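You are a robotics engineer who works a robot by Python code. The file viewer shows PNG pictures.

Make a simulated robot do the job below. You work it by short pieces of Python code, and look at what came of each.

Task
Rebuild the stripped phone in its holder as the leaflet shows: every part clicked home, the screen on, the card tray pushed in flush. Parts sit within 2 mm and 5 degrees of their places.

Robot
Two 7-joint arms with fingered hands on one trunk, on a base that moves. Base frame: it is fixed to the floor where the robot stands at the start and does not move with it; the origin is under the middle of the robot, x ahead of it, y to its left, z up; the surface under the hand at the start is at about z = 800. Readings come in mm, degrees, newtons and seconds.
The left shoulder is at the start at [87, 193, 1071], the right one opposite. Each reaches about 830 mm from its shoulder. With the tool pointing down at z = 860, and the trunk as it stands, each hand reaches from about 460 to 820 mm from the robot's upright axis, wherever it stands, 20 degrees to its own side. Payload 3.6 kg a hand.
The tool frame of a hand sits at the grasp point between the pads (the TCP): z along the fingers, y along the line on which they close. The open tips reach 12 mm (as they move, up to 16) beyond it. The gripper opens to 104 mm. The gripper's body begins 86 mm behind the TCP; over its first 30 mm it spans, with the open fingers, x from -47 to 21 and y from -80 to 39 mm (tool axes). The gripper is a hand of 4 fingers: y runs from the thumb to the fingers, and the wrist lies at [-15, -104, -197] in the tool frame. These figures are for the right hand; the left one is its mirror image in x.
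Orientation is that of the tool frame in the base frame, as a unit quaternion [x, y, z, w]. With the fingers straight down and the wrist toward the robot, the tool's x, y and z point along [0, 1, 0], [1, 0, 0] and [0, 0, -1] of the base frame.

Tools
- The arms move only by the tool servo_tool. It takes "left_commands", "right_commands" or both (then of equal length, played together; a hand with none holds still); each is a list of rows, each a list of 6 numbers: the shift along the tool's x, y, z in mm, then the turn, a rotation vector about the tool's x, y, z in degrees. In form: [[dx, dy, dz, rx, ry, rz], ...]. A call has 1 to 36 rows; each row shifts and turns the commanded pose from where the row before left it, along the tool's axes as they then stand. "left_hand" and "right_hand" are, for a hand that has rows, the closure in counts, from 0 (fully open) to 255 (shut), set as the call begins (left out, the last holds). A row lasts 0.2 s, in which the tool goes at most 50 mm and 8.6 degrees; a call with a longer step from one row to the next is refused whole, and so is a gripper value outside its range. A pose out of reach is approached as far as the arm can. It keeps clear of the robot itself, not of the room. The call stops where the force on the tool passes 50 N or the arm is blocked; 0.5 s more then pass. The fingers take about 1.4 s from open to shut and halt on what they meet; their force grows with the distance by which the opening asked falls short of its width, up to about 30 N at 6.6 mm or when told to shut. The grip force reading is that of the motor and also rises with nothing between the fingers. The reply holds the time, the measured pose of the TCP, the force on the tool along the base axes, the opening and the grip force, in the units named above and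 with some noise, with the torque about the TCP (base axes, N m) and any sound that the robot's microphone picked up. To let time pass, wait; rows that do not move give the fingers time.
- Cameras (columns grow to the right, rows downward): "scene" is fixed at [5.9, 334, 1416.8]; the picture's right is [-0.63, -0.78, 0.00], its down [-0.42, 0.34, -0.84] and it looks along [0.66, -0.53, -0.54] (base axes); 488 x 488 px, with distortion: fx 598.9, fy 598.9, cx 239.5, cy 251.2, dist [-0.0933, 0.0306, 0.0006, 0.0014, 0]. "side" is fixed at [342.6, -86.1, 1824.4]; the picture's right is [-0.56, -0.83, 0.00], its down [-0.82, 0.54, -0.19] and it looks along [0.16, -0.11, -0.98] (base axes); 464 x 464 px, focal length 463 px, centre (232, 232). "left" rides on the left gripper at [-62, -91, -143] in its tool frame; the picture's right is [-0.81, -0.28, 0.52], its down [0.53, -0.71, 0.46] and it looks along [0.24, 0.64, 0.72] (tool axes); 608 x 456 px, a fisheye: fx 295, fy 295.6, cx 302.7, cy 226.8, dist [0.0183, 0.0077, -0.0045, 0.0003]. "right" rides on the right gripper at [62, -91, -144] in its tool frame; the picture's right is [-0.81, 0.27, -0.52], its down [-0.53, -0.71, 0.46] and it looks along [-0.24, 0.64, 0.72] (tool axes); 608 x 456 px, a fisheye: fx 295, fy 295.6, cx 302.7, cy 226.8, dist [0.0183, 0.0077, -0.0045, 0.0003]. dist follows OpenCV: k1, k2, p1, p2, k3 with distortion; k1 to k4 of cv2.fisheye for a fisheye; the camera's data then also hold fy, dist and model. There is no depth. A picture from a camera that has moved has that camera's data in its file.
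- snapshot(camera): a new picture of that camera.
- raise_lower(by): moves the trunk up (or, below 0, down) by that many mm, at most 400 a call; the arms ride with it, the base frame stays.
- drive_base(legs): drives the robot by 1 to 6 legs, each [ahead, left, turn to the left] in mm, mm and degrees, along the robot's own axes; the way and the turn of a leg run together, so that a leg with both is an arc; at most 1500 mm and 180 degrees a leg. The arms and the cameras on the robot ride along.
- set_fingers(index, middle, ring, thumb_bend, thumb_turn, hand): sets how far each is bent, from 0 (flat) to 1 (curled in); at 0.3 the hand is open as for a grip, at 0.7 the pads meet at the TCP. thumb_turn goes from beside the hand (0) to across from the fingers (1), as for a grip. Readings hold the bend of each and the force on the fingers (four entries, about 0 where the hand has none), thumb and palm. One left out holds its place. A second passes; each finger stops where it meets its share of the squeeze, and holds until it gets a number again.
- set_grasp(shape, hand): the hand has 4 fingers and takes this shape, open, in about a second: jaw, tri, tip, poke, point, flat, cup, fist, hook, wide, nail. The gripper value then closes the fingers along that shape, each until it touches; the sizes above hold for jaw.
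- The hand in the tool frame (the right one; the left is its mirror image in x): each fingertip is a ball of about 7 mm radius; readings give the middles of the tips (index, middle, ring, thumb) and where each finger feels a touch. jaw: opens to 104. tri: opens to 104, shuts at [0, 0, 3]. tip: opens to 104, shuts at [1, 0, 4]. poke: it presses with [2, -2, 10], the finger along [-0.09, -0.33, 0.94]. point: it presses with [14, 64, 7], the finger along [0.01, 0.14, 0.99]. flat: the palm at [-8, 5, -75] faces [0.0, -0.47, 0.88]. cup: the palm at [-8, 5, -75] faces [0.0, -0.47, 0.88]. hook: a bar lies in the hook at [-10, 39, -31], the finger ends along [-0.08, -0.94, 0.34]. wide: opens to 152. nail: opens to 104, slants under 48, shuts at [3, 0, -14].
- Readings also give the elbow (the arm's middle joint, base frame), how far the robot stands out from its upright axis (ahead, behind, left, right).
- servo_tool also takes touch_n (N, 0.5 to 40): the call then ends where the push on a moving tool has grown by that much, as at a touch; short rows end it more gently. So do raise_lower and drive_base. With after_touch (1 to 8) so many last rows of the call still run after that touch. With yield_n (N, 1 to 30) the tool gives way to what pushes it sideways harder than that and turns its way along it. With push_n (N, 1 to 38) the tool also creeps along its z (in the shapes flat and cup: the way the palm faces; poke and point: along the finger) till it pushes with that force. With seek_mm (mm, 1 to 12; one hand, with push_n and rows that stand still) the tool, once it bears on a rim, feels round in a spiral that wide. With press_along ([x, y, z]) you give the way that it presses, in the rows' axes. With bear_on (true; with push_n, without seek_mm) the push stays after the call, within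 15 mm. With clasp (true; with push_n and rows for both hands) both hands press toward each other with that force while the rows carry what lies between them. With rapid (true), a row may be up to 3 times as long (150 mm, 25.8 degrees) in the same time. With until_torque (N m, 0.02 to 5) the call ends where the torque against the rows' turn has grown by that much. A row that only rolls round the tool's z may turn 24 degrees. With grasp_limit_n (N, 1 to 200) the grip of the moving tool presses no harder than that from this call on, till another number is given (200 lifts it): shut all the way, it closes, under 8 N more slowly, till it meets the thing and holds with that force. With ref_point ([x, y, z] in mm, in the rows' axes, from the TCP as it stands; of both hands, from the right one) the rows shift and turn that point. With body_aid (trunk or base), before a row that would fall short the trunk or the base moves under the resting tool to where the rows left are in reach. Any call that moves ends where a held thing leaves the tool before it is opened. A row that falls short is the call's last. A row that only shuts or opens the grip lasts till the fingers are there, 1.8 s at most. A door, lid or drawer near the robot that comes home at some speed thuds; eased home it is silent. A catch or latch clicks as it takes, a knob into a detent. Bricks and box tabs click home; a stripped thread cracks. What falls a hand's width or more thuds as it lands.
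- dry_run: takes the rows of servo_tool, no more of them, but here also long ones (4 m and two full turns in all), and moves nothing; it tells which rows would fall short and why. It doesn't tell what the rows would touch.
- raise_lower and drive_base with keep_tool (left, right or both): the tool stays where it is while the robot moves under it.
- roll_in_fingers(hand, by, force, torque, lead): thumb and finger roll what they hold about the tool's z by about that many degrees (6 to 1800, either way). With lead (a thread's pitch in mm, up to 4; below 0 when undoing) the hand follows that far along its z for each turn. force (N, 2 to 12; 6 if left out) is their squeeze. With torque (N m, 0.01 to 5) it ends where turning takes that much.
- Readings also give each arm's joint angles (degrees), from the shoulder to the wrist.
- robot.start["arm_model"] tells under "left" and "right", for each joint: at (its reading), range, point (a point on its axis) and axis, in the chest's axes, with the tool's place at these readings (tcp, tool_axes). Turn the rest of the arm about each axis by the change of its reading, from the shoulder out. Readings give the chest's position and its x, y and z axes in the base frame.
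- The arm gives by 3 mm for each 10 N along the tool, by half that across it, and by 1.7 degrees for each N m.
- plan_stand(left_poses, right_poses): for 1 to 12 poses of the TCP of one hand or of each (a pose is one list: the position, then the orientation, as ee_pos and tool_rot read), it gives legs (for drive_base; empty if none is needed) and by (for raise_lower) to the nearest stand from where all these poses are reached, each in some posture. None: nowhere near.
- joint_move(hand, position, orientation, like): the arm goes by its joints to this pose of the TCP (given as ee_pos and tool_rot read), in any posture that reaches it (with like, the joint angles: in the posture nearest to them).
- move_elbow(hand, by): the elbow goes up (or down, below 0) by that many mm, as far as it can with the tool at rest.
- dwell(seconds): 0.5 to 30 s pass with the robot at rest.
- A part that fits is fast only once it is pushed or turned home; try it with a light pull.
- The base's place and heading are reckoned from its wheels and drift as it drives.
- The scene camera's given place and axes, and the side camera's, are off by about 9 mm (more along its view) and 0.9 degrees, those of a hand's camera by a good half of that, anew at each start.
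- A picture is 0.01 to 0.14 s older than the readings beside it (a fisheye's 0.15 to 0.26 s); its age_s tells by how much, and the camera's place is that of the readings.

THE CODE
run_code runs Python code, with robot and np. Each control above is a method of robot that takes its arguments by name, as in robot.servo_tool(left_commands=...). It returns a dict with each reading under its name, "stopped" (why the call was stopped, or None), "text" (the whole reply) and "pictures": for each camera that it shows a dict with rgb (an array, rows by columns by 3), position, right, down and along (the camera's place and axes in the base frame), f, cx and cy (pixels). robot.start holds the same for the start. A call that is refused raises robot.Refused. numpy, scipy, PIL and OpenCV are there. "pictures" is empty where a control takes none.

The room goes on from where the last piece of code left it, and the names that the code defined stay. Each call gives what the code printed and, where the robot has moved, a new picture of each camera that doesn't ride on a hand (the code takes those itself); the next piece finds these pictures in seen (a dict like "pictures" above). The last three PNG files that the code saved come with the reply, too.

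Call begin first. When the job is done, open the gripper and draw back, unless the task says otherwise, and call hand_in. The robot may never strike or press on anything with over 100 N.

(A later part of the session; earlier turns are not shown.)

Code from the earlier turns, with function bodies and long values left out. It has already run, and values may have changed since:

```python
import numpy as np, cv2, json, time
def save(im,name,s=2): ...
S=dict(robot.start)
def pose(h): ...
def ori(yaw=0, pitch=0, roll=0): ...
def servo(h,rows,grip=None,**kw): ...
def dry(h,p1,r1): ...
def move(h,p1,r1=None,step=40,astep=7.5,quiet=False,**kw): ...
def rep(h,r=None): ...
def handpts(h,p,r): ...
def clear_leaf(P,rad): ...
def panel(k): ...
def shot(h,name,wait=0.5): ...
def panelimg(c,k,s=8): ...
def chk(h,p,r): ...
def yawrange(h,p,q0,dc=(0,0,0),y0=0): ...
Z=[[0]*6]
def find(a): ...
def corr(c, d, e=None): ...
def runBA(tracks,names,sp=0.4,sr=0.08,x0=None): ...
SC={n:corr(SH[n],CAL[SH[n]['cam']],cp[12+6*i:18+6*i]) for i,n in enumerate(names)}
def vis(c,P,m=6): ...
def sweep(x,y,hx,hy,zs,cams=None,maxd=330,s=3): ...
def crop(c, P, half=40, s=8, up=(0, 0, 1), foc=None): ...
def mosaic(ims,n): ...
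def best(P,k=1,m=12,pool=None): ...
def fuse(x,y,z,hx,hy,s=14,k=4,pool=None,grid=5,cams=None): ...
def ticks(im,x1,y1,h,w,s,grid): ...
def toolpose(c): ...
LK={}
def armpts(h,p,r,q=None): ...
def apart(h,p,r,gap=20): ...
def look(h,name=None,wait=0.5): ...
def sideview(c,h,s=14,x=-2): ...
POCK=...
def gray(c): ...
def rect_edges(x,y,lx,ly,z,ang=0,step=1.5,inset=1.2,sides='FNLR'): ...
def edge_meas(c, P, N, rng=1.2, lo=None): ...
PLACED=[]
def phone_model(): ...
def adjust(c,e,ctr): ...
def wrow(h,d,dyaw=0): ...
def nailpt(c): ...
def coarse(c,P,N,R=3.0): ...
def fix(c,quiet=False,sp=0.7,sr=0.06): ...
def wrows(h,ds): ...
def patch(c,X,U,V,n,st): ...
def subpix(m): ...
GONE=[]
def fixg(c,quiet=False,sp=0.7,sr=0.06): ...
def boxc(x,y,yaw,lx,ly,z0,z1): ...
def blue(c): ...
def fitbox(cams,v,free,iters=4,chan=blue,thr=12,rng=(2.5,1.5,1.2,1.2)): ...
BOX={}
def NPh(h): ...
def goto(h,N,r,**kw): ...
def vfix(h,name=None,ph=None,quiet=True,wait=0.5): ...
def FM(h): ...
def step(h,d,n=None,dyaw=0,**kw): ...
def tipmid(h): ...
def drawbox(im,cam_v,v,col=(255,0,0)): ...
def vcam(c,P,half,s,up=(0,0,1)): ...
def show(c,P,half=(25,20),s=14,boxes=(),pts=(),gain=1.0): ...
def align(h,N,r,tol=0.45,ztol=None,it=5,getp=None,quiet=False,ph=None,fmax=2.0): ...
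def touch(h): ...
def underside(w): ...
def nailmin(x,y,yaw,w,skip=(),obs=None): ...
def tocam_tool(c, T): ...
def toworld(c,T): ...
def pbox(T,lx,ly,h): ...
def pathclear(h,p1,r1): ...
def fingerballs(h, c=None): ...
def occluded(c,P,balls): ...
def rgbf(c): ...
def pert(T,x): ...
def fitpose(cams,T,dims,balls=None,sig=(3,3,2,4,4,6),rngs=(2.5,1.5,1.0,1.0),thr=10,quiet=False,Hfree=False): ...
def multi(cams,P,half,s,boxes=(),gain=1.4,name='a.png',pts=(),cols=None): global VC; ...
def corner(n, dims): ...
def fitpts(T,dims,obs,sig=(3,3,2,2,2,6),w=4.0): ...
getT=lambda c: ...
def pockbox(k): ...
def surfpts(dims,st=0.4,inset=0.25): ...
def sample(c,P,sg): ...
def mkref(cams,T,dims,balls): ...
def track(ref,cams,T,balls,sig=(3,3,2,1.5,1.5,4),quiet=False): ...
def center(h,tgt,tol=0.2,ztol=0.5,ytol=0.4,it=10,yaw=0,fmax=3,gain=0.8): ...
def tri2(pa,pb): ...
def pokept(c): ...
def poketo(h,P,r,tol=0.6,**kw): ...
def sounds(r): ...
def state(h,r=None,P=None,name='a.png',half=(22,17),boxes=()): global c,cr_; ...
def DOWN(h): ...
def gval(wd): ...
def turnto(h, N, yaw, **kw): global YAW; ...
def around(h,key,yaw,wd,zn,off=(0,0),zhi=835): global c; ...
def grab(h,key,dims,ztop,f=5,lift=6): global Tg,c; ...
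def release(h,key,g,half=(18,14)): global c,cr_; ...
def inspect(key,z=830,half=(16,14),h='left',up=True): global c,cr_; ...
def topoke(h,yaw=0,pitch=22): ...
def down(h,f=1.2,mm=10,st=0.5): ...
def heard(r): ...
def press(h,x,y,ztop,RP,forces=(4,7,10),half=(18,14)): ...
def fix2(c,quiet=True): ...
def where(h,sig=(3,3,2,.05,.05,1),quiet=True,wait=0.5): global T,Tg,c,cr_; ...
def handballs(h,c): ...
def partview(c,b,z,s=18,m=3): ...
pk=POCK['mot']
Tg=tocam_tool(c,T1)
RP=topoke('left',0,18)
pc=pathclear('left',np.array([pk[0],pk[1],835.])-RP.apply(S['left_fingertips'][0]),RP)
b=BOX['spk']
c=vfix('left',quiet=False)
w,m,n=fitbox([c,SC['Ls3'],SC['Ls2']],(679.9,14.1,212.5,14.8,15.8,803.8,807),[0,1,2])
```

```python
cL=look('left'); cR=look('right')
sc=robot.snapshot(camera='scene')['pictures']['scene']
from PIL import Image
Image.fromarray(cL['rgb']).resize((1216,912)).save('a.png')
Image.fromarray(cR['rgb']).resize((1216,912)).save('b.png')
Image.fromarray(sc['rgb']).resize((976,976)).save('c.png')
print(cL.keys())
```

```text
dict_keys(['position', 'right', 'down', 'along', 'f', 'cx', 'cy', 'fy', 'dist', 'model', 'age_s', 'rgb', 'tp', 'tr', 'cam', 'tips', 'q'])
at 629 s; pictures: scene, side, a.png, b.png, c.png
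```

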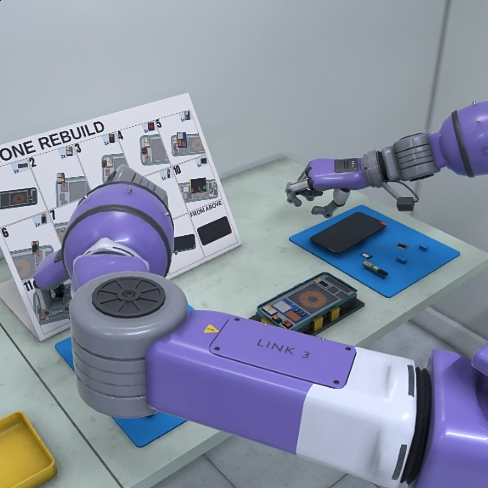

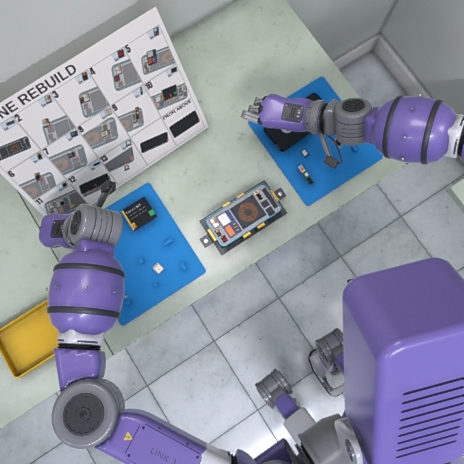

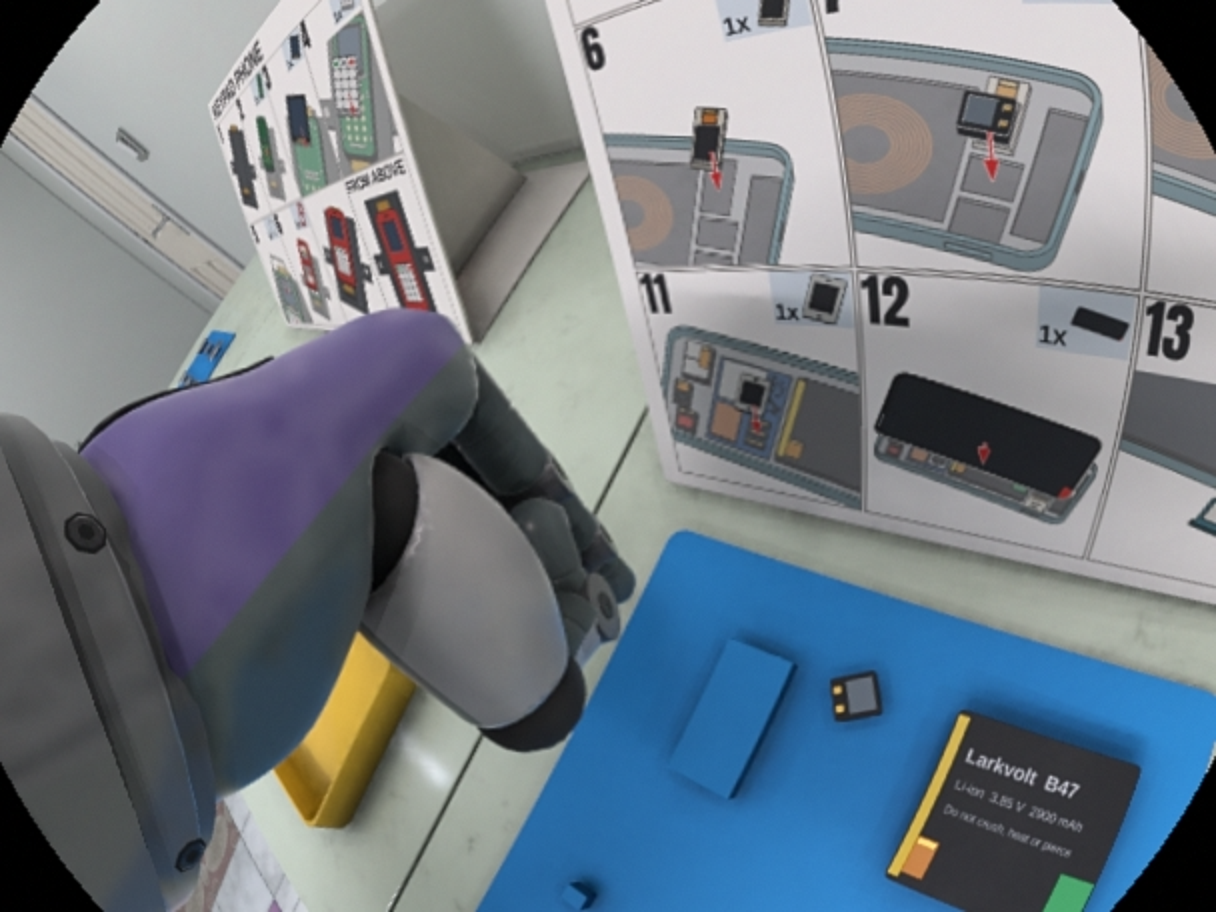

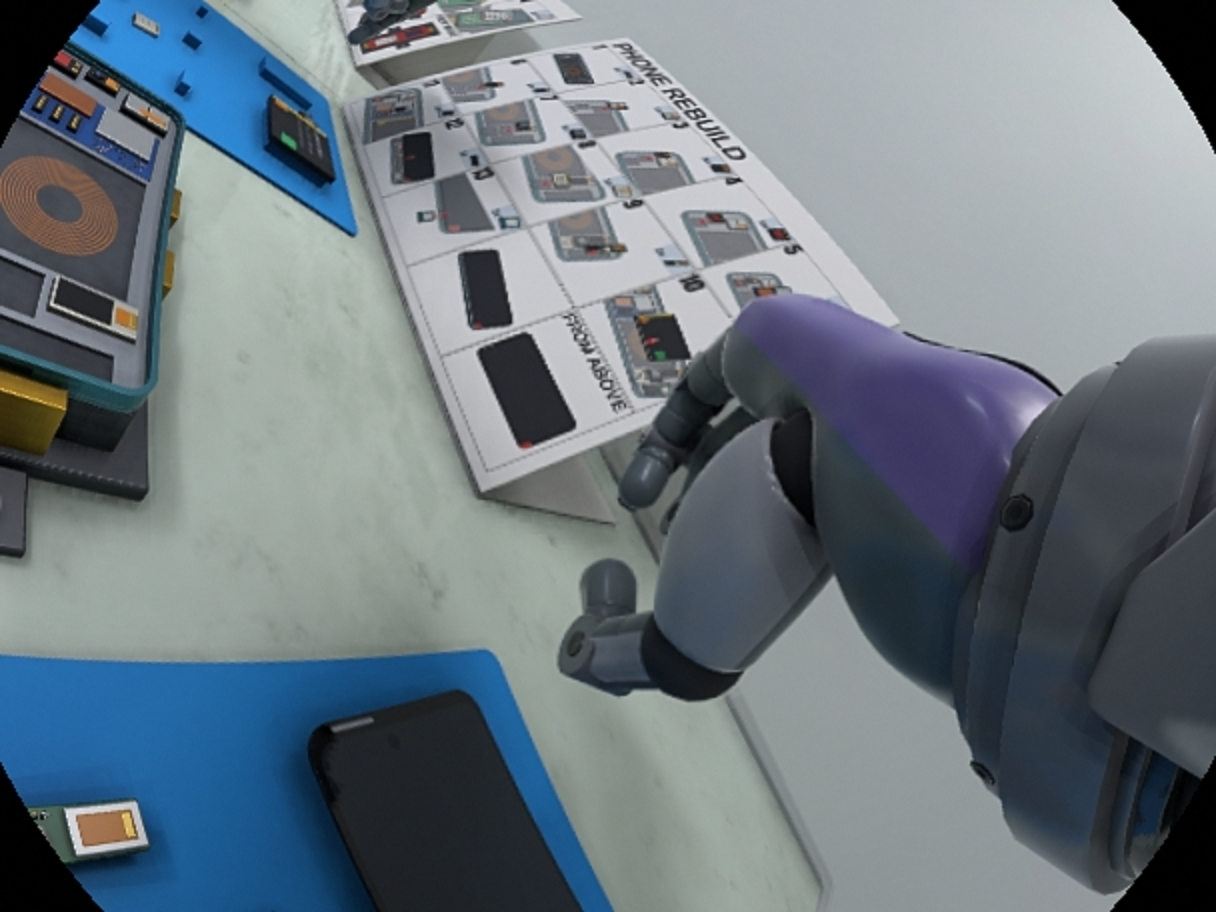

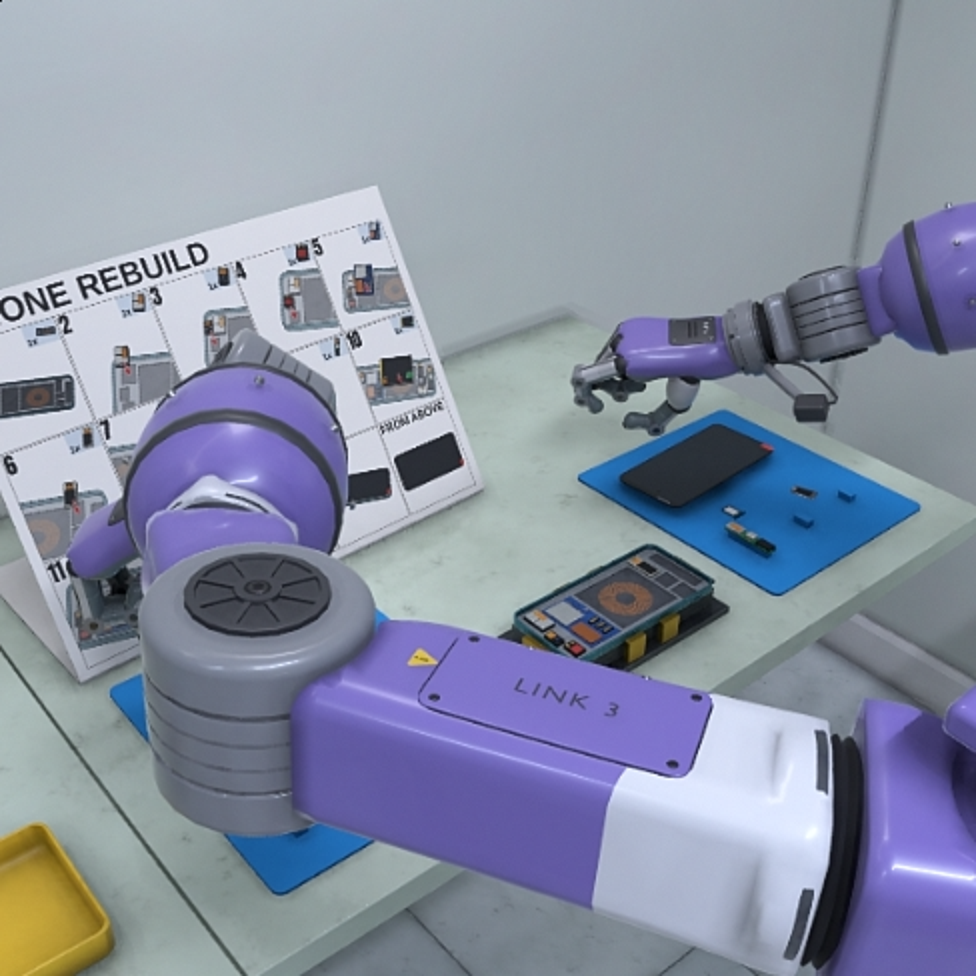

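```python
q0=np.array(S['left_joint angles']); print(q0)
for p in [(680,14,812),(600,20,812),(600,-60,812),(540,30,812),(610,-100,812),(521,-297,835)]:
    print(p,yawrange('left',p,q0))
```

```text
[127.5  37.1 -97.3  73.9  56.7 -84.3  89.7]
(680, 14, 812) ([-75, 95], array([122.,  42., -99.,  80.,  62., -53.,  50.]))
(600, 20, 812) ([-125, 145], array([ 123.,   54., -101.,  103.,   54.,  -57.,   62.]))
(600, -60, 812) ([-135, 135], array([ 123.,   43., -100.,  104.,   51.,  -64.,   72.]))
(540, 30, 812) ([-195, 125], array([ 124.,   63., -102.,  118.,   49.,  -60.,   67.]))
(610, -100, 812) ([-125, 120], array([ 123.,   36., -100.,  100.,   51.,  -66.,   75.]))
(521, -297, 835) ([-155, 75], array([124.,   7., -98., 100.,  52., -85.,  96.]))
at 629 s; pictures: none, as the robot has not moved
```

```python
GONE.append(np.array([679.9,14.3,16]))
h='left'
c=vfix('left',quiet=False)
b=BOX['spk']
print(fitbox([c],b,[0,1,2]))
move('left',[670,40,875],ori(31.7))
around('left','spk',31.7,20.5,804.6,off=(-1.08,1.68))
```

```text
fixg left [-0.15  0.18 -0.2   0.04  0.05  0.03] n 44 med px 0.23
(array([679.88,  14.36, 211.9 ,  14.8 ,  15.8 , 803.8 , 807.  ]), np.float64(0.19671702320310136), 42)
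left t 630.3 p [667.9  38.8 875.1] ypr [31.6  0.1  0.1] F [0.4, 0.3, -0.3] w 0.0 g 0.1 stop None ["left joints allow a turn about the tool's z of: [110.0, -70.0]"]
nailmin {}
left t 634.7 p [679.9  16.3 828.1] ypr [31.7 -0.   0. ] F [0.3, -0.5, 0.6] w 20.8 g 0.1 stop None ["left joints allow a turn about the tool's z of: [100.0, -60.0]"]
align left 2 at [679.46  16.28 813.42] err [-0.62 -0.29 -0.82] ypr [31.74  0.04 -0.01] F [-0.19 -0.24  0.03]
align left 5 at [678.49  16.6  804.18] err [ 0.35 -0.61  0.42] ypr [31.79 -0.01  0.02] F [ 0.36  0.42 -0.48]
[[-2.6, 18.3, -13.7], [9.6, -3.7, -47.3], [25.6, -6.8, -54.9], [-2.4, -17.9, -15.0]] [0.1, 0.0, 0.0, 0.0, 0.0, 0.1] [120.1, 35.2, -98.2, 78.4, 51.2, -72.3, 84.8]
at 645 s; pictures: scene, side, a.png
```

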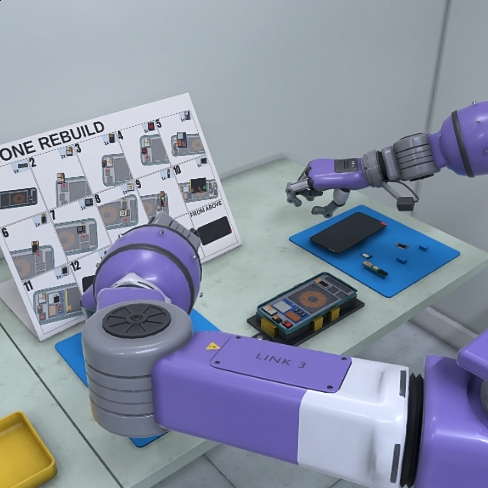

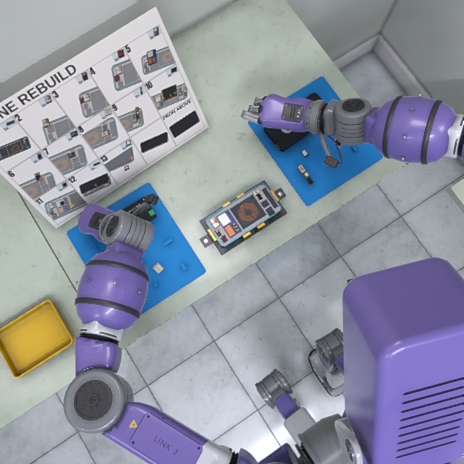

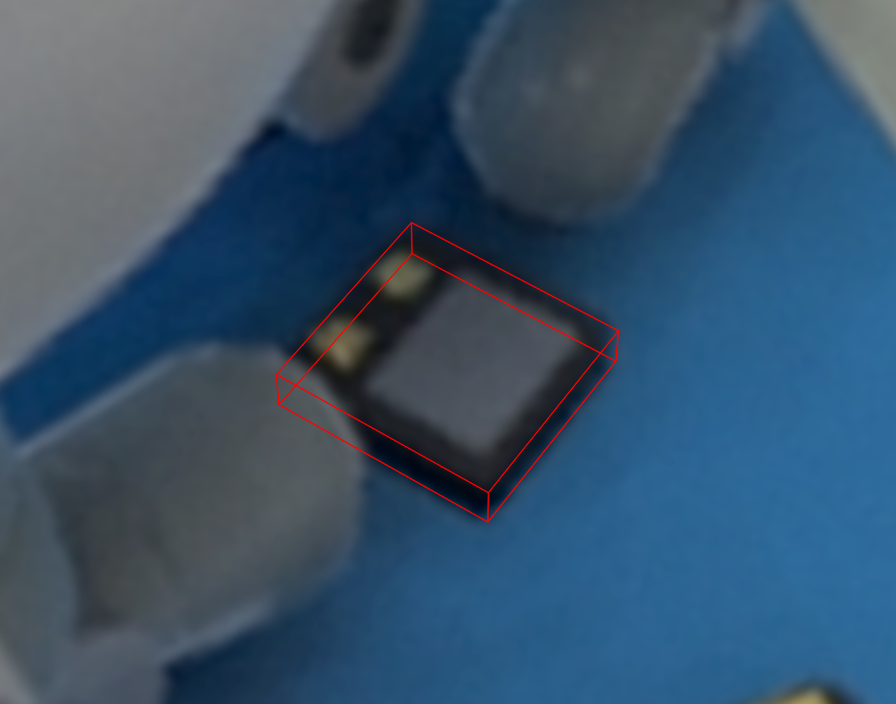

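```python
DS=(14.8,15.8,3.6)
grab('left','spk',DS,807.1)
```

```text
left t 646.7 p [678.5  18.1 797.4] ypr [31.7 -0.   0. ] F [-0.9, -1.5, 0.7] w 9.5 g 5.0 stop None 
[[-3.3, 11.5, -13.3], [8.9, -3.1, -56.5], [24.8, -4.9, -65.0], [-3.1, -13.6, -15.3]] [5.8, 0.0, 0.0, 0.0, 5.8, 0.0] ['left_touch: [[0.0, 6.1, -7.6], -, -, [1.8, -8.7, -6.9]]']
9.4 [5.1, 0.0, 0.0, 0.1, 5.1, 0.1] ['left_touch: [[0.6, 6.6, -7.7], -, -, [0.7, -8.8, -6.9]]'] []
at 649 s; pictures: scene, side, a.png
```

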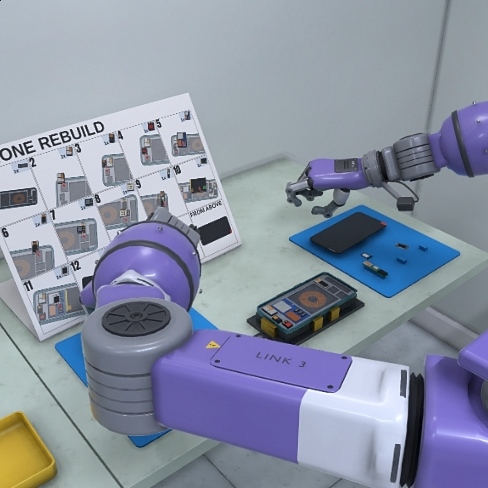

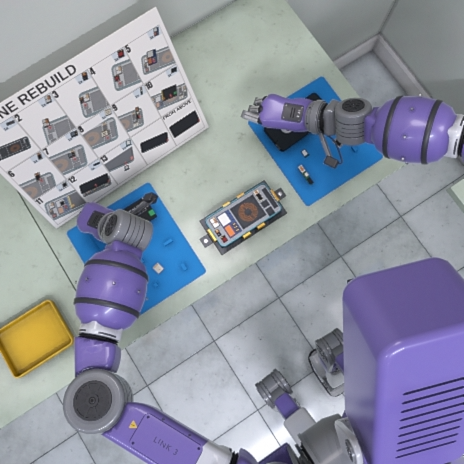

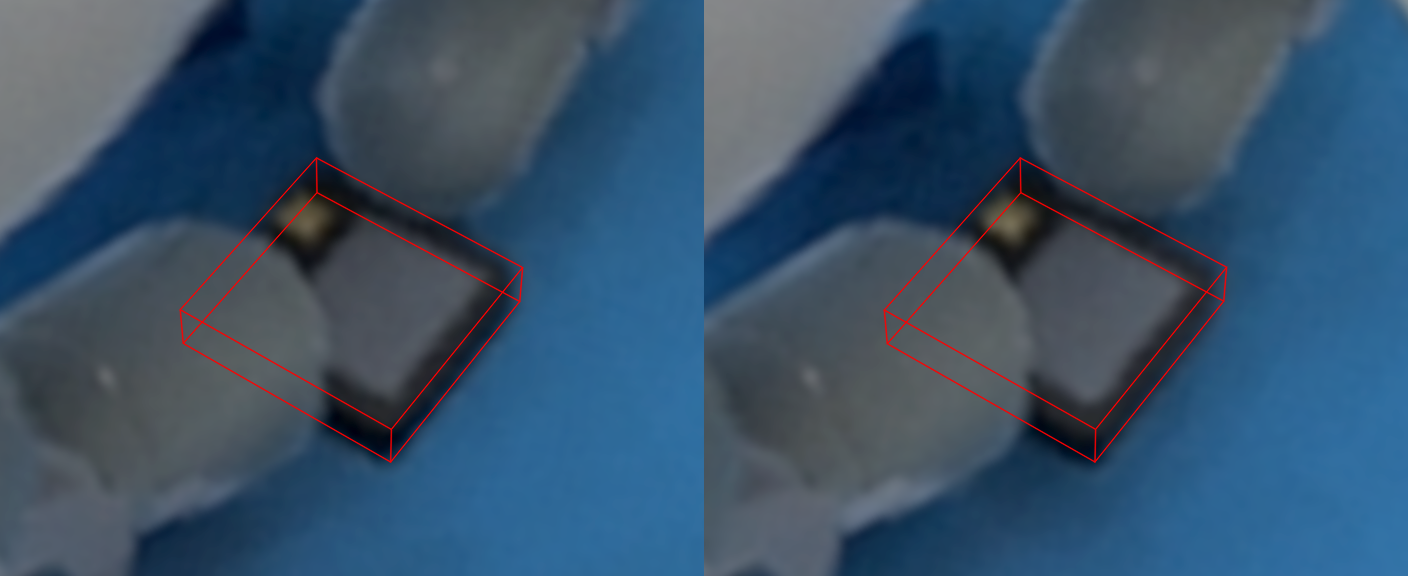

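```python
step('left',[0,0,35])
print(nailmin(602,5,-100,17,['spk']),nailmin(602,5,80,21,['spk']))
print(pathclear('left',[602,5,840],ori(-100)))
turnto('left',[602,5,840],-100)
print(S['left_width'],S['left_finger forces'])
goto('left',[602,5,812],ori(-100),quiet=True)
c=align('left',[602,5,808],ori(-100),tol=1,it=2)
r=down('left',1.0,mm=6); rep('left',r); c=vfix('left'); print(nailpt(c),FM('left'))
T=toworld(c,Tg); save(show(c,T[0],(28,22),16,[(pbox(T,*DS),(255,0,0))],gain=1.3),'a.png',1)
```

```text
{} {}
(218, (23, 826), 'every row is in reach')
left t 652.1 p [641.1  13.8 834.9] ypr [-34.1  -0.1   0.3] F [-0.1, -0.1, 0.5] w 9.4 g 4.7 stop None ["left joints allow a turn about the tool's z of: [60.0, -150.0]"]
left t 654.3 p [607.    2.6 835.3] ypr [-100.1    0.4    0.2] F [0.4, 0.1, 0.6] w 9.4 g 5.0 stop None ["left joints allow a turn about the tool's z of: [20.0, -240.0]"]
9.4 [5.2, 0.1, 0.0, 0.0, 5.2, 0.0]
fixg failed 7
fixg failed 7
fixg failed 7
align left 2 at [602.35   5.24 806.89] err [-0.35 -0.24  1.11] ypr [-100.14   -0.16   -0.08] F [ 0.32 -0.19 -0.47]
left t 659.6 p [603.9   3.6 798.1] ypr [-100.2   -0.3   -0.1] F [0.2, 0.0, -0.1] w 9.4 g 5.3 stop stopped in row 10 (left hand): the force on the tool changed by as much as was asked; the commanded pose now lies on the row's line, as far along as the tool got ["left joints allow a turn about the tool's z of: [20.0, -240.0]", "stopped in row 10 (left hand): the force on the tool changed by as much as was asked; the commanded pose now lies on the row's line, as far along as the tool got"]
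fixg failed 7
[601.86   3.71 804.79] [ 0.19 -0.02  0.52]
at 660 s; pictures: scene, side, a.png
```

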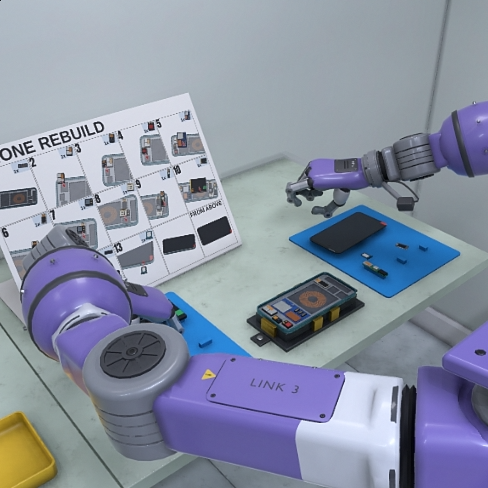

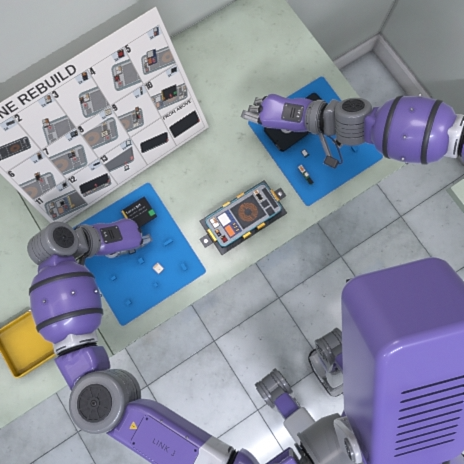

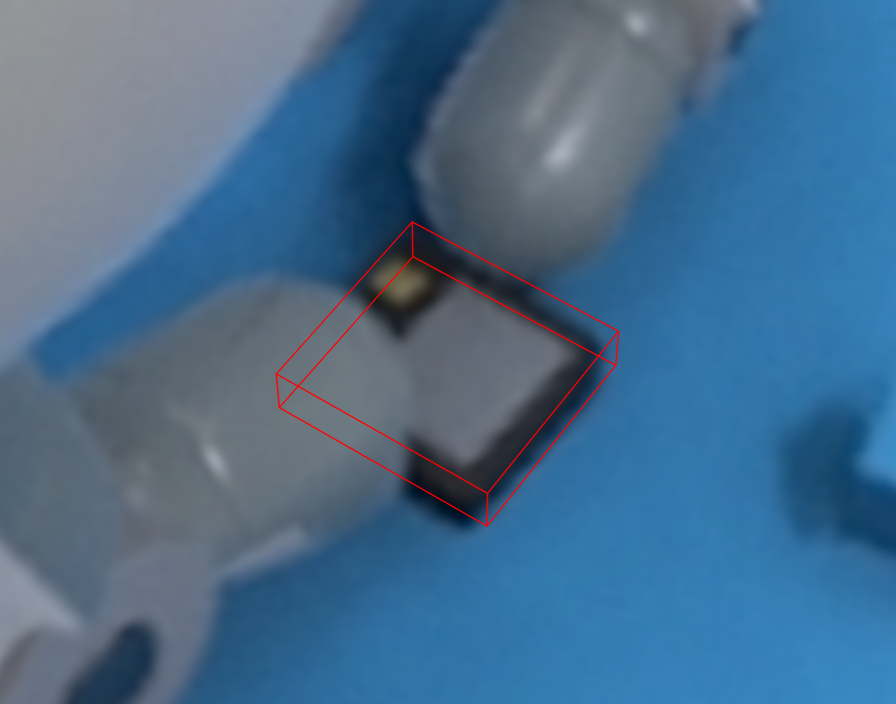

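```python
r=servo('left',Z*3,grip=gval(21)); print(S['left_width'],sounds(r))
c0=vfix('left'); 
step('left',[0,0,35])
v0=np.array([T[0][0],T[0][1],80,14.8,15.8,803.8,807.0])
c1=vfix('left')
print(fitbox([c1],v0,[0,1,2]))
print(chk('left',[602,5,840],ori(0)),chk('left',[602,5,840],ori(80)))
turnto('left',[602,5,845],80)
GONE.append(np.array([T[0][0],T[0][1],16]))
c=vfix('left',quiet=False)
v,e,n=fitbox([c],v0,[0,1,2],iters=4,rng=(4,2,1.2,1.2)); print(v,e,n)
multi([c1,c],[v[0],v[1],807],(22,18),16,[(boxc(*v),(255,0,0))])
```

```text
22.3 []
fixg failed 7
(array([599.49,   6.18,  76.9 ,  14.8 ,  15.8 , 803.8 , 807.  ]), np.float64(0.20574230850539404), 42)
(77, 820) (80, 820)
left t 666.6 p [601.9   7.5 836.5] ypr [-9.7 -0.1 -0.2] F [0.3, -0.1, -0.4] w 22.3 g 0.1 stop None ["left joints allow a turn about the tool's z of: [120.0, -150.0]"]
left t 669.6 p [601.2   5.7 838.8] ypr [79.9  0.1  0. ] F [0.5, -0.6, -0.2] w 22.3 g 0.0 stop None ["left joints allow a turn about the tool's z of: [210.0, -70.0]"]
fixg left [-0.41  0.25  0.6   0.05  0.11  0.1 ] n 48 med px 0.18
[599.21   6.29  77.39  14.8   15.8  803.8  807.  ] 0.28023266979345085 32
at 670 s; pictures: scene, side, a.png
```

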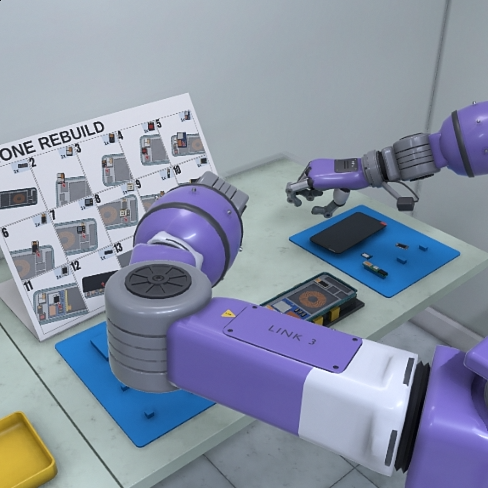

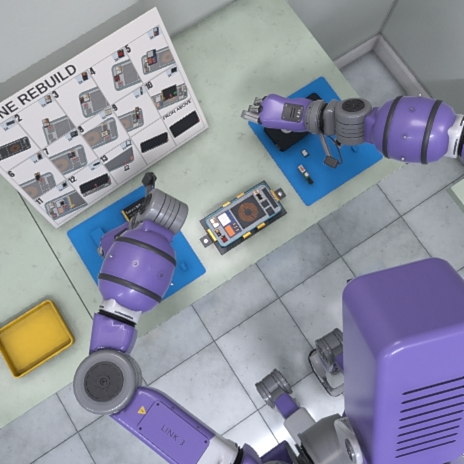

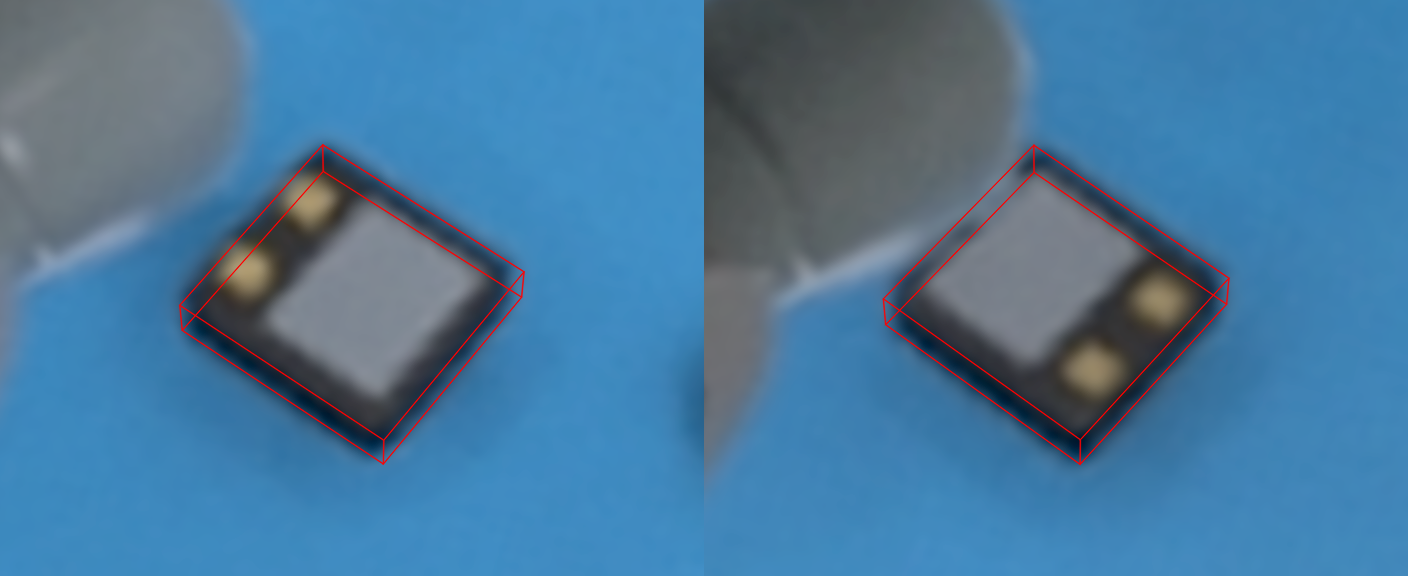

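```python
BOX['spk']=np.array([599.3,6.25,77.2,14.8,15.8,803.8,807.0])
around('left','spk',77.2,20.5,805.0,zhi=825)
```

```text
nailmin {}
left t 671.5 p [597.3   6.9 820.4] ypr [77.  -0.1 -0. ] F [0.0, -0.1, 0.2] w 22.3 g 0.1 stop None ["left joints allow a turn about the tool's z of: [210.0, -70.0]"]
align left 1 at [599.5    6.55 813.14] err [-0.2  -0.3  -0.14] ypr [76.96  0.1   0.08] F [ 0.19 -0.58  0.01]
align left 3 at [599.87   6.42 805.27] err [-0.57 -0.17 -0.27] ypr [77.    0.13  0.09] F [-0.11  0.01 -0.09]
[[-3.7, 17.9, -14.5], [9.6, -3.3, -48.2], [25.1, -7.2, -56.0], [-2.1, -19.0, -15.7]] [0.0, 0.0, 0.1, 0.0, 0.1, 0.1] [123.9, 29.0, -102.3, 83.7, 63.3, -102.5, 131.4]
at 679 s; pictures: scene, side, a.png
```

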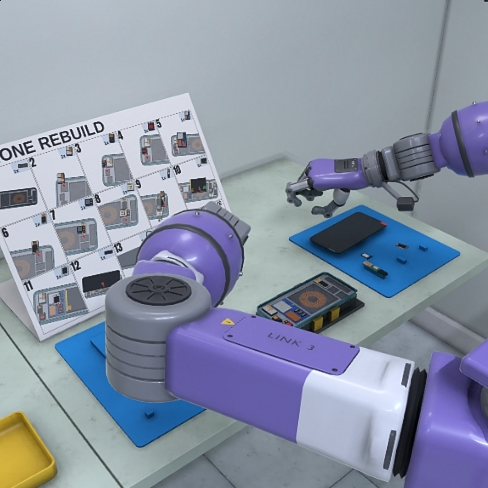

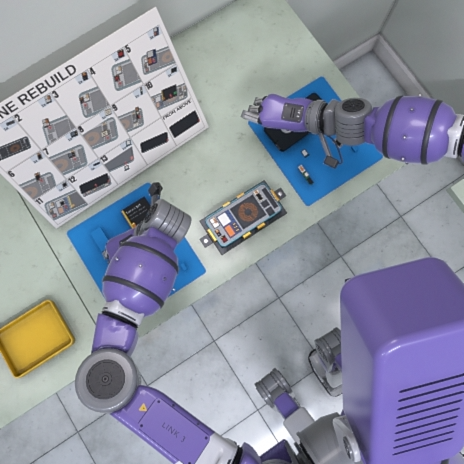

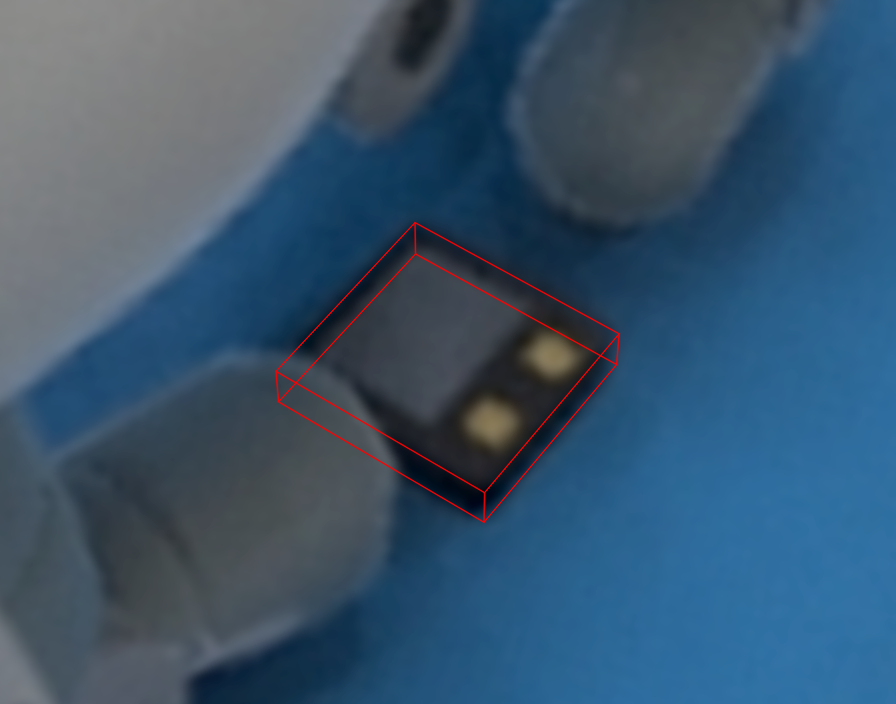

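```python
grab('left','spk',DS,807.1); print(Tg[0])
```

```text
left t 680.4 p [597.1   8.1 799.1] ypr [76.9  0.2  0.1] F [0.1, 0.5, 0.4] w 9.5 g 4.8 stop None 
[[-3.8, 11.3, -12.9], [8.3, -3.3, -57.5], [24.8, -4.8, -64.2], [-3.0, -15.0, -16.1]] [5.0, 0.0, 0.0, 0.1, 5.0, 0.0] ['left_touch: [[0.7, 6.5, -7.8], -, -, [0.7, -9.1, -6.8]]']
9.5 [4.9, 0.1, 0.0, 0.0, 4.9, 0.0] ['left_touch: [[-0.2, 5.6, -8.6], -, -, [1.3, -8.7, -6.6]]'] []
[-2.08 -1.85 -8.19]
at 682 s; pictures: scene, side, a.png
```

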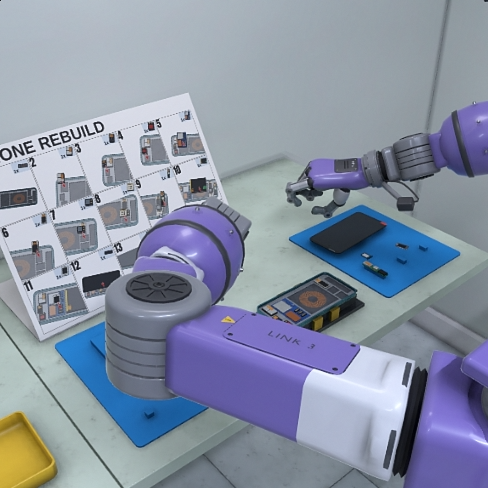

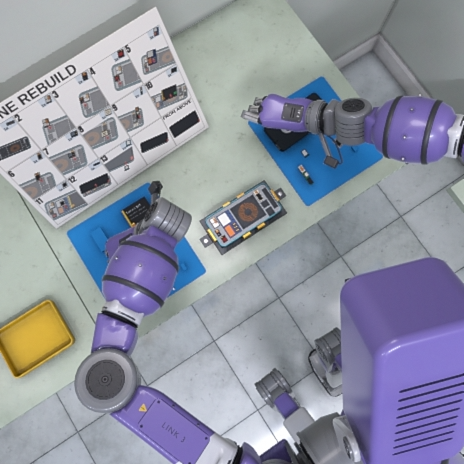

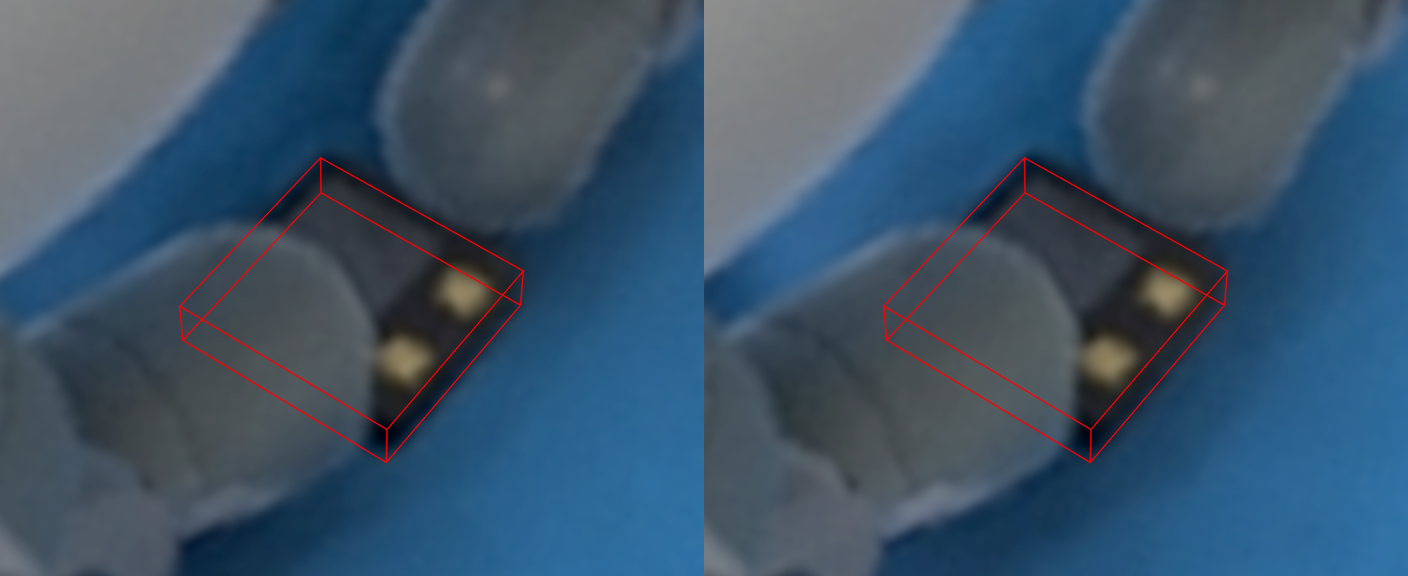

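```python
step('left',[0,0,50])
pk=POCK['spk']
pR,rR=pose('right')
print(pathclear('right',pR+[-20,0,0],rR))
move('right',pR+[-20,0,0],rR)
print(pathclear('left',[pk[0],pk[1],850],ori(0)))
turnto('left',[560,-150,862],20)
turnto('left',[pk[0],pk[1],856],0)
goto('left',[pk[0]+1.5,pk[1],838],ori(0),quiet=True)
c=align('left',[pk[0]+1.5,pk[1]-0.5,834],ori(0),tol=0.7,it=3)
c=vfix('left',quiet=False); cr_=vfix('right',ph=True,wait=0,quiet=False)
T=toworld(c,Tg); print(T[0],S['left_width'],S['left_finger forces'])
multi([c,cr_],[pk[0],pk[1],832],(18,15),22,[(pbox(T,*DS),(255,0,0)),(pockbox('spk'),(0,255,0))])
```

```text
(201, (88, 843), 'every row is in reach')
right t 684.5 p [ 657.9 -378.   880.8] ypr [ 54.   26.  -20.2] F [-0.3, -0.4, 0.5] w 22.6 g 0.0 stop None ["right joints allow a turn about the tool's z of: [130.0, -90.0]"]
(46, (128, 836), 'every row is in reach')
left t 686.6 p [ 559.3 -148.5  854.9] ypr [20.5 -0.1 -0.3] F [0.9, 0.4, 0.4] w 9.5 g 4.7 stop None ["left joints allow a turn about the tool's z of: [220.0, -120.0]"]
left t 687.9 p [ 519.4 -294.4  847.8] ypr [ 0.  -0.1  0.2] F [0.6, -0.8, -0.5] w 9.5 g 5.2 stop None ["left joints allow a turn about the tool's z of: [160.0, -80.0]"]
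align left 3 at [ 522.71 -298.4   833.55] err [-0.11  0.2   0.45] ypr [ 0.11  0.44 -0.16] F [ 0.33  0.11 -0.45]
fix left [-0.08  0.3   0.16 -0.08 -0.09  0.03] n 53 30 mad 0.091
fix right [ 0.44 -0.84  0.4   0.1  -0.05  0.04] n 72 36 mad 0.045
[ 520.82 -297.93  835.52] 8.9 [4.8, 0.0, 0.0, 0.0, 4.8, 0.1]
at 694 s; pictures: scene, side, a.png
```

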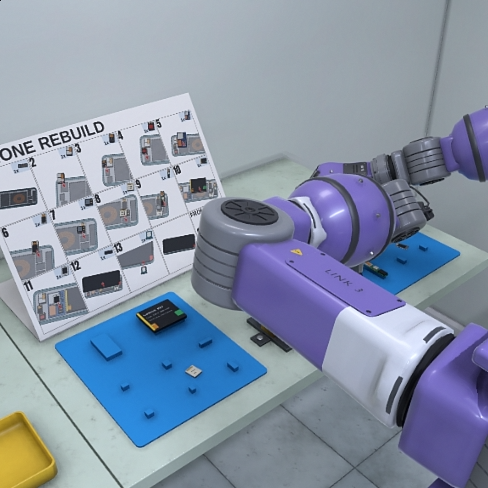

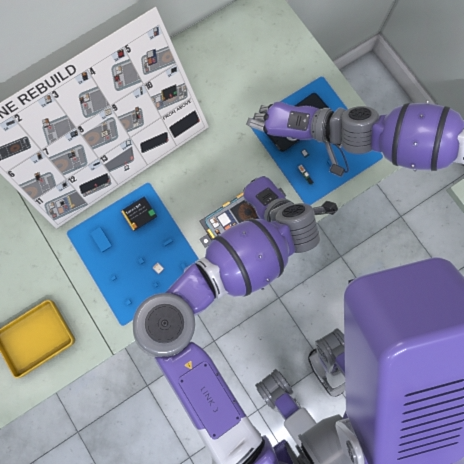

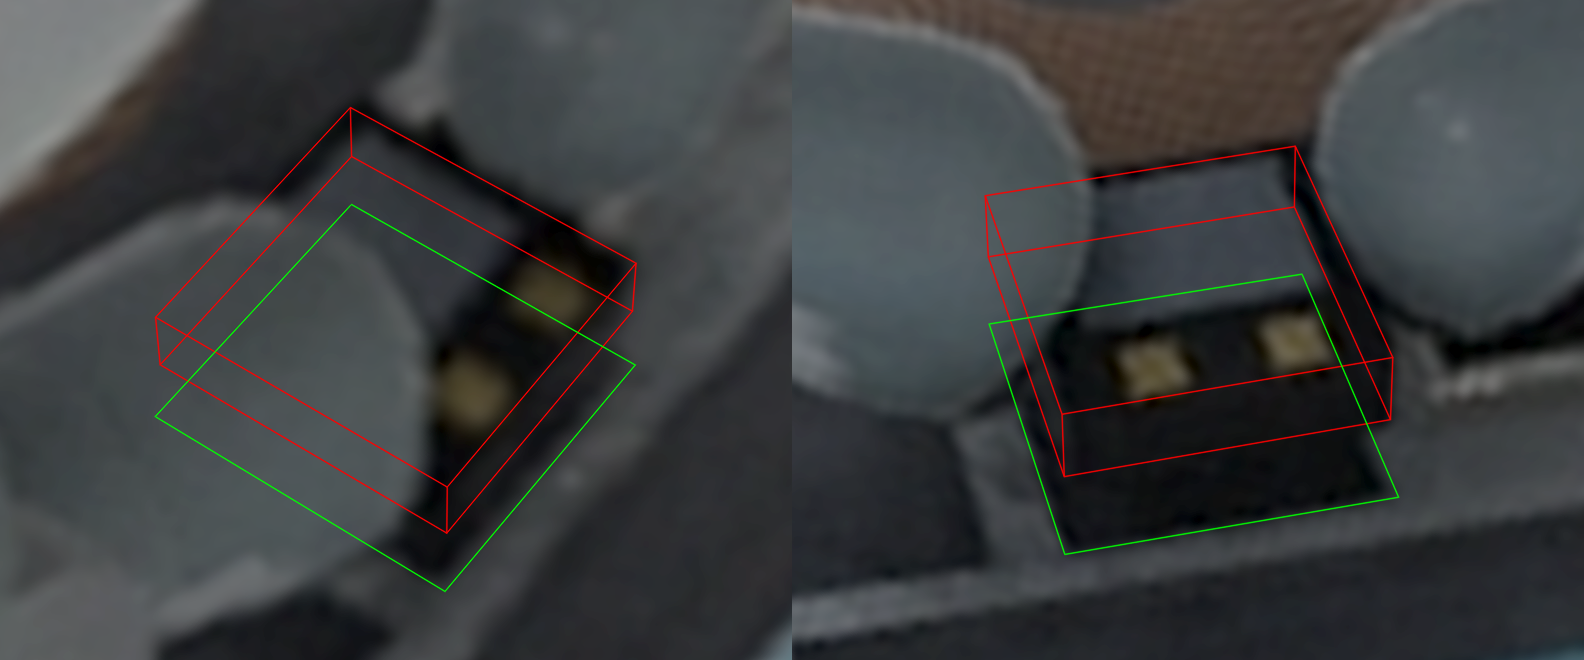

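```python
obs=[([3.3,-5.8,0.1],(545,295)),([-3.3,-5.8,0.1],(473,392)),([-3.3,-5.8,0.1],(1153,367)),([3.3,-5.8,0.1],(1295,340)),
     ([5.6,6.5,0.1],(352,138)),([5.6,-2.8,0.1],(521,228)),([-5.6,-2.8,0.1],(1082,331)),([5.6,-2.8,0.1],(1312,294)),([5.6,6.5,0.1],(1273,163))]
T=fitpts(T,DS,obs,sig=(3,3,2,2,2,6))
multi([c,cr_],[pk[0],pk[1],832],(18,15),22,[(pbox(T,*DS),(255,0,0))],gain=2.0)
vv=np.array([599.49,6.18,76.9,14.8,15.8,803.8,807.])
save(partview(c1,vv,807.1,s=30),'b.png',1)
```

```text
fit [ 521.03 -297.96  835.61] ypr [1.29 0.23 0.87] res px [ 4.  1. -6.  3. -3. -1.  1.  0. -0.  1.  0.  4. -0. -0. 14. -5. -6.  1.]
at 694 s; pictures: a.png, b.png
```

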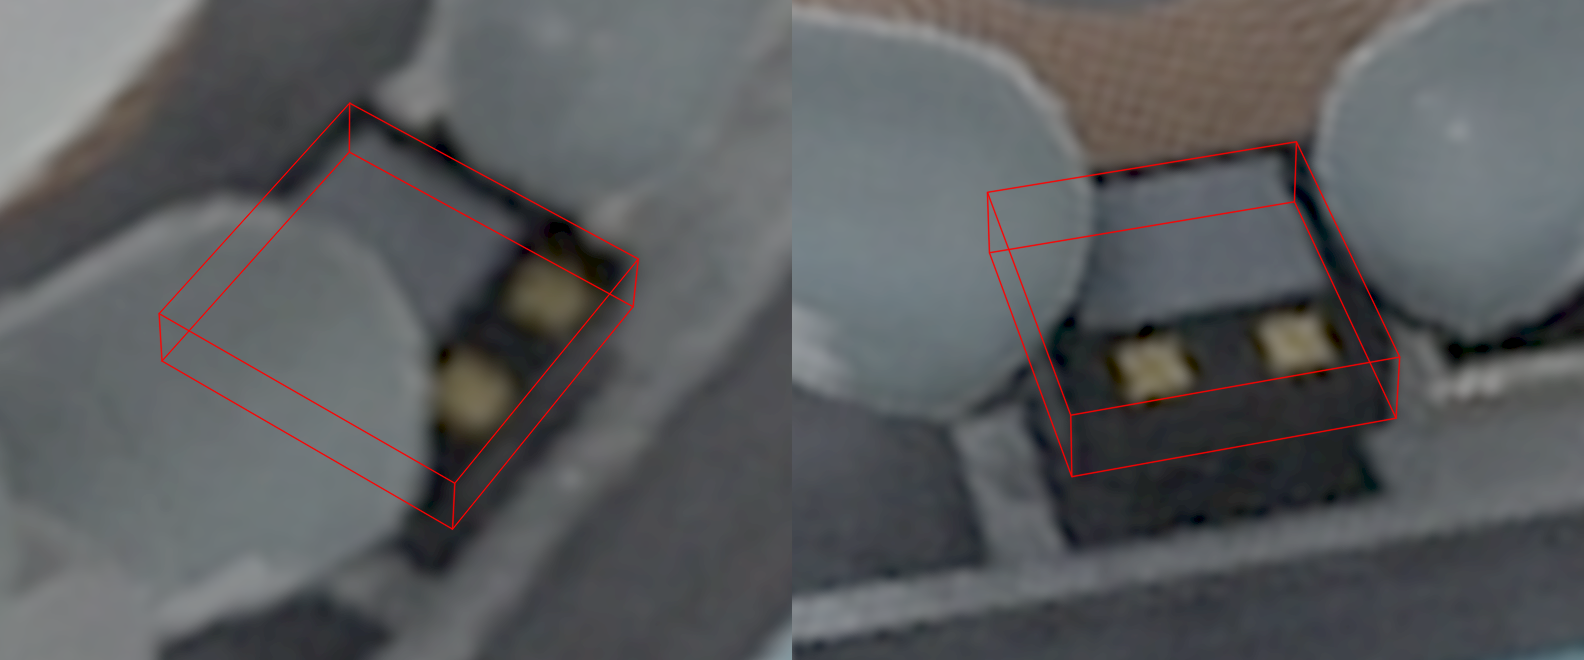

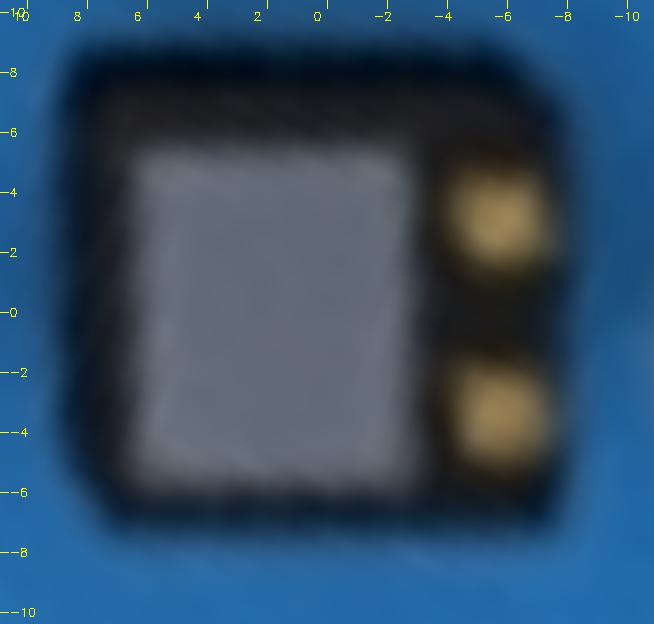

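```python
Tg=tocam_tool(c,T); REF=mkref([c,cr_],T,DS,fingerballs('left',c)); USEOBS=True
T=center('left',[521.1,-298.05,833.0],tol=0.3,it=5)
T=center('left',[521.1,-298.05,831.7],tol=0.2,ztol=0.4,it=8,fmax=2)
print(nailpt(c),S['left_finger forces'],touch('left'))
multi([c,cr_],[pk[0],pk[1],829],(18,15),22,[(pbox(T,*DS),(255,0,0)),(pockbox('spk'),(0,255,0))],gain=1.8)
```

```text
0 err [ 0.02 -0.17 -2.53] yaw -1.18 F [0.28 0.03 0.17]
1 err [ 0.12  0.03 -0.67] yaw -0.31 F [ 0.13 -0.17  0.09]
2 err [ 0.04 -0.11  0.41] yaw -0.12 F [ 0.18  0.01 -0.12]
0 err [ 0.24  0.26 -1.19] yaw -0.49 F [0.   0.15 0.11]
1 err [ 0.22  0.3  -0.28] yaw 0.37 F [ 0.34 -0.05  0.  ]
2 err [ 0.85 -0.75  0.05] yaw 0.2 F [ 0.25  0.17 -0.01]
3 err [ 0.73 -0.09 -0.36] yaw 3.0 F [0.19 0.13 0.07]
4 err [-0.85 -0.74  0.23] yaw 0.58 F [ 0.34 -0.02 -0.38]
5 err [-0.13  0.68 -1.46] yaw 0.09 F [-0.31  0.2   0.47]
6 err [ 0.34 -0.86  0.75] yaw 0.03 F [-0.3  -0.15  0.78]
7 err [-0.77  0.82 -0.15] yaw 0.52 F [0.   0.34 0.47]
8 err [0.   0.04 0.02] yaw -0.18 F [-0.08 -0.1   0.31]
[ 522.88 -298.37  829.95] [4.2, 0.0, 0.0, 0.1, 4.1, 0.1] ['left_touch: [[-0.1, 6.0, -7.0], -, -, [1.6, -9.5, -6.2]]']
at 705 s; pictures: scene, side, a.png
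```

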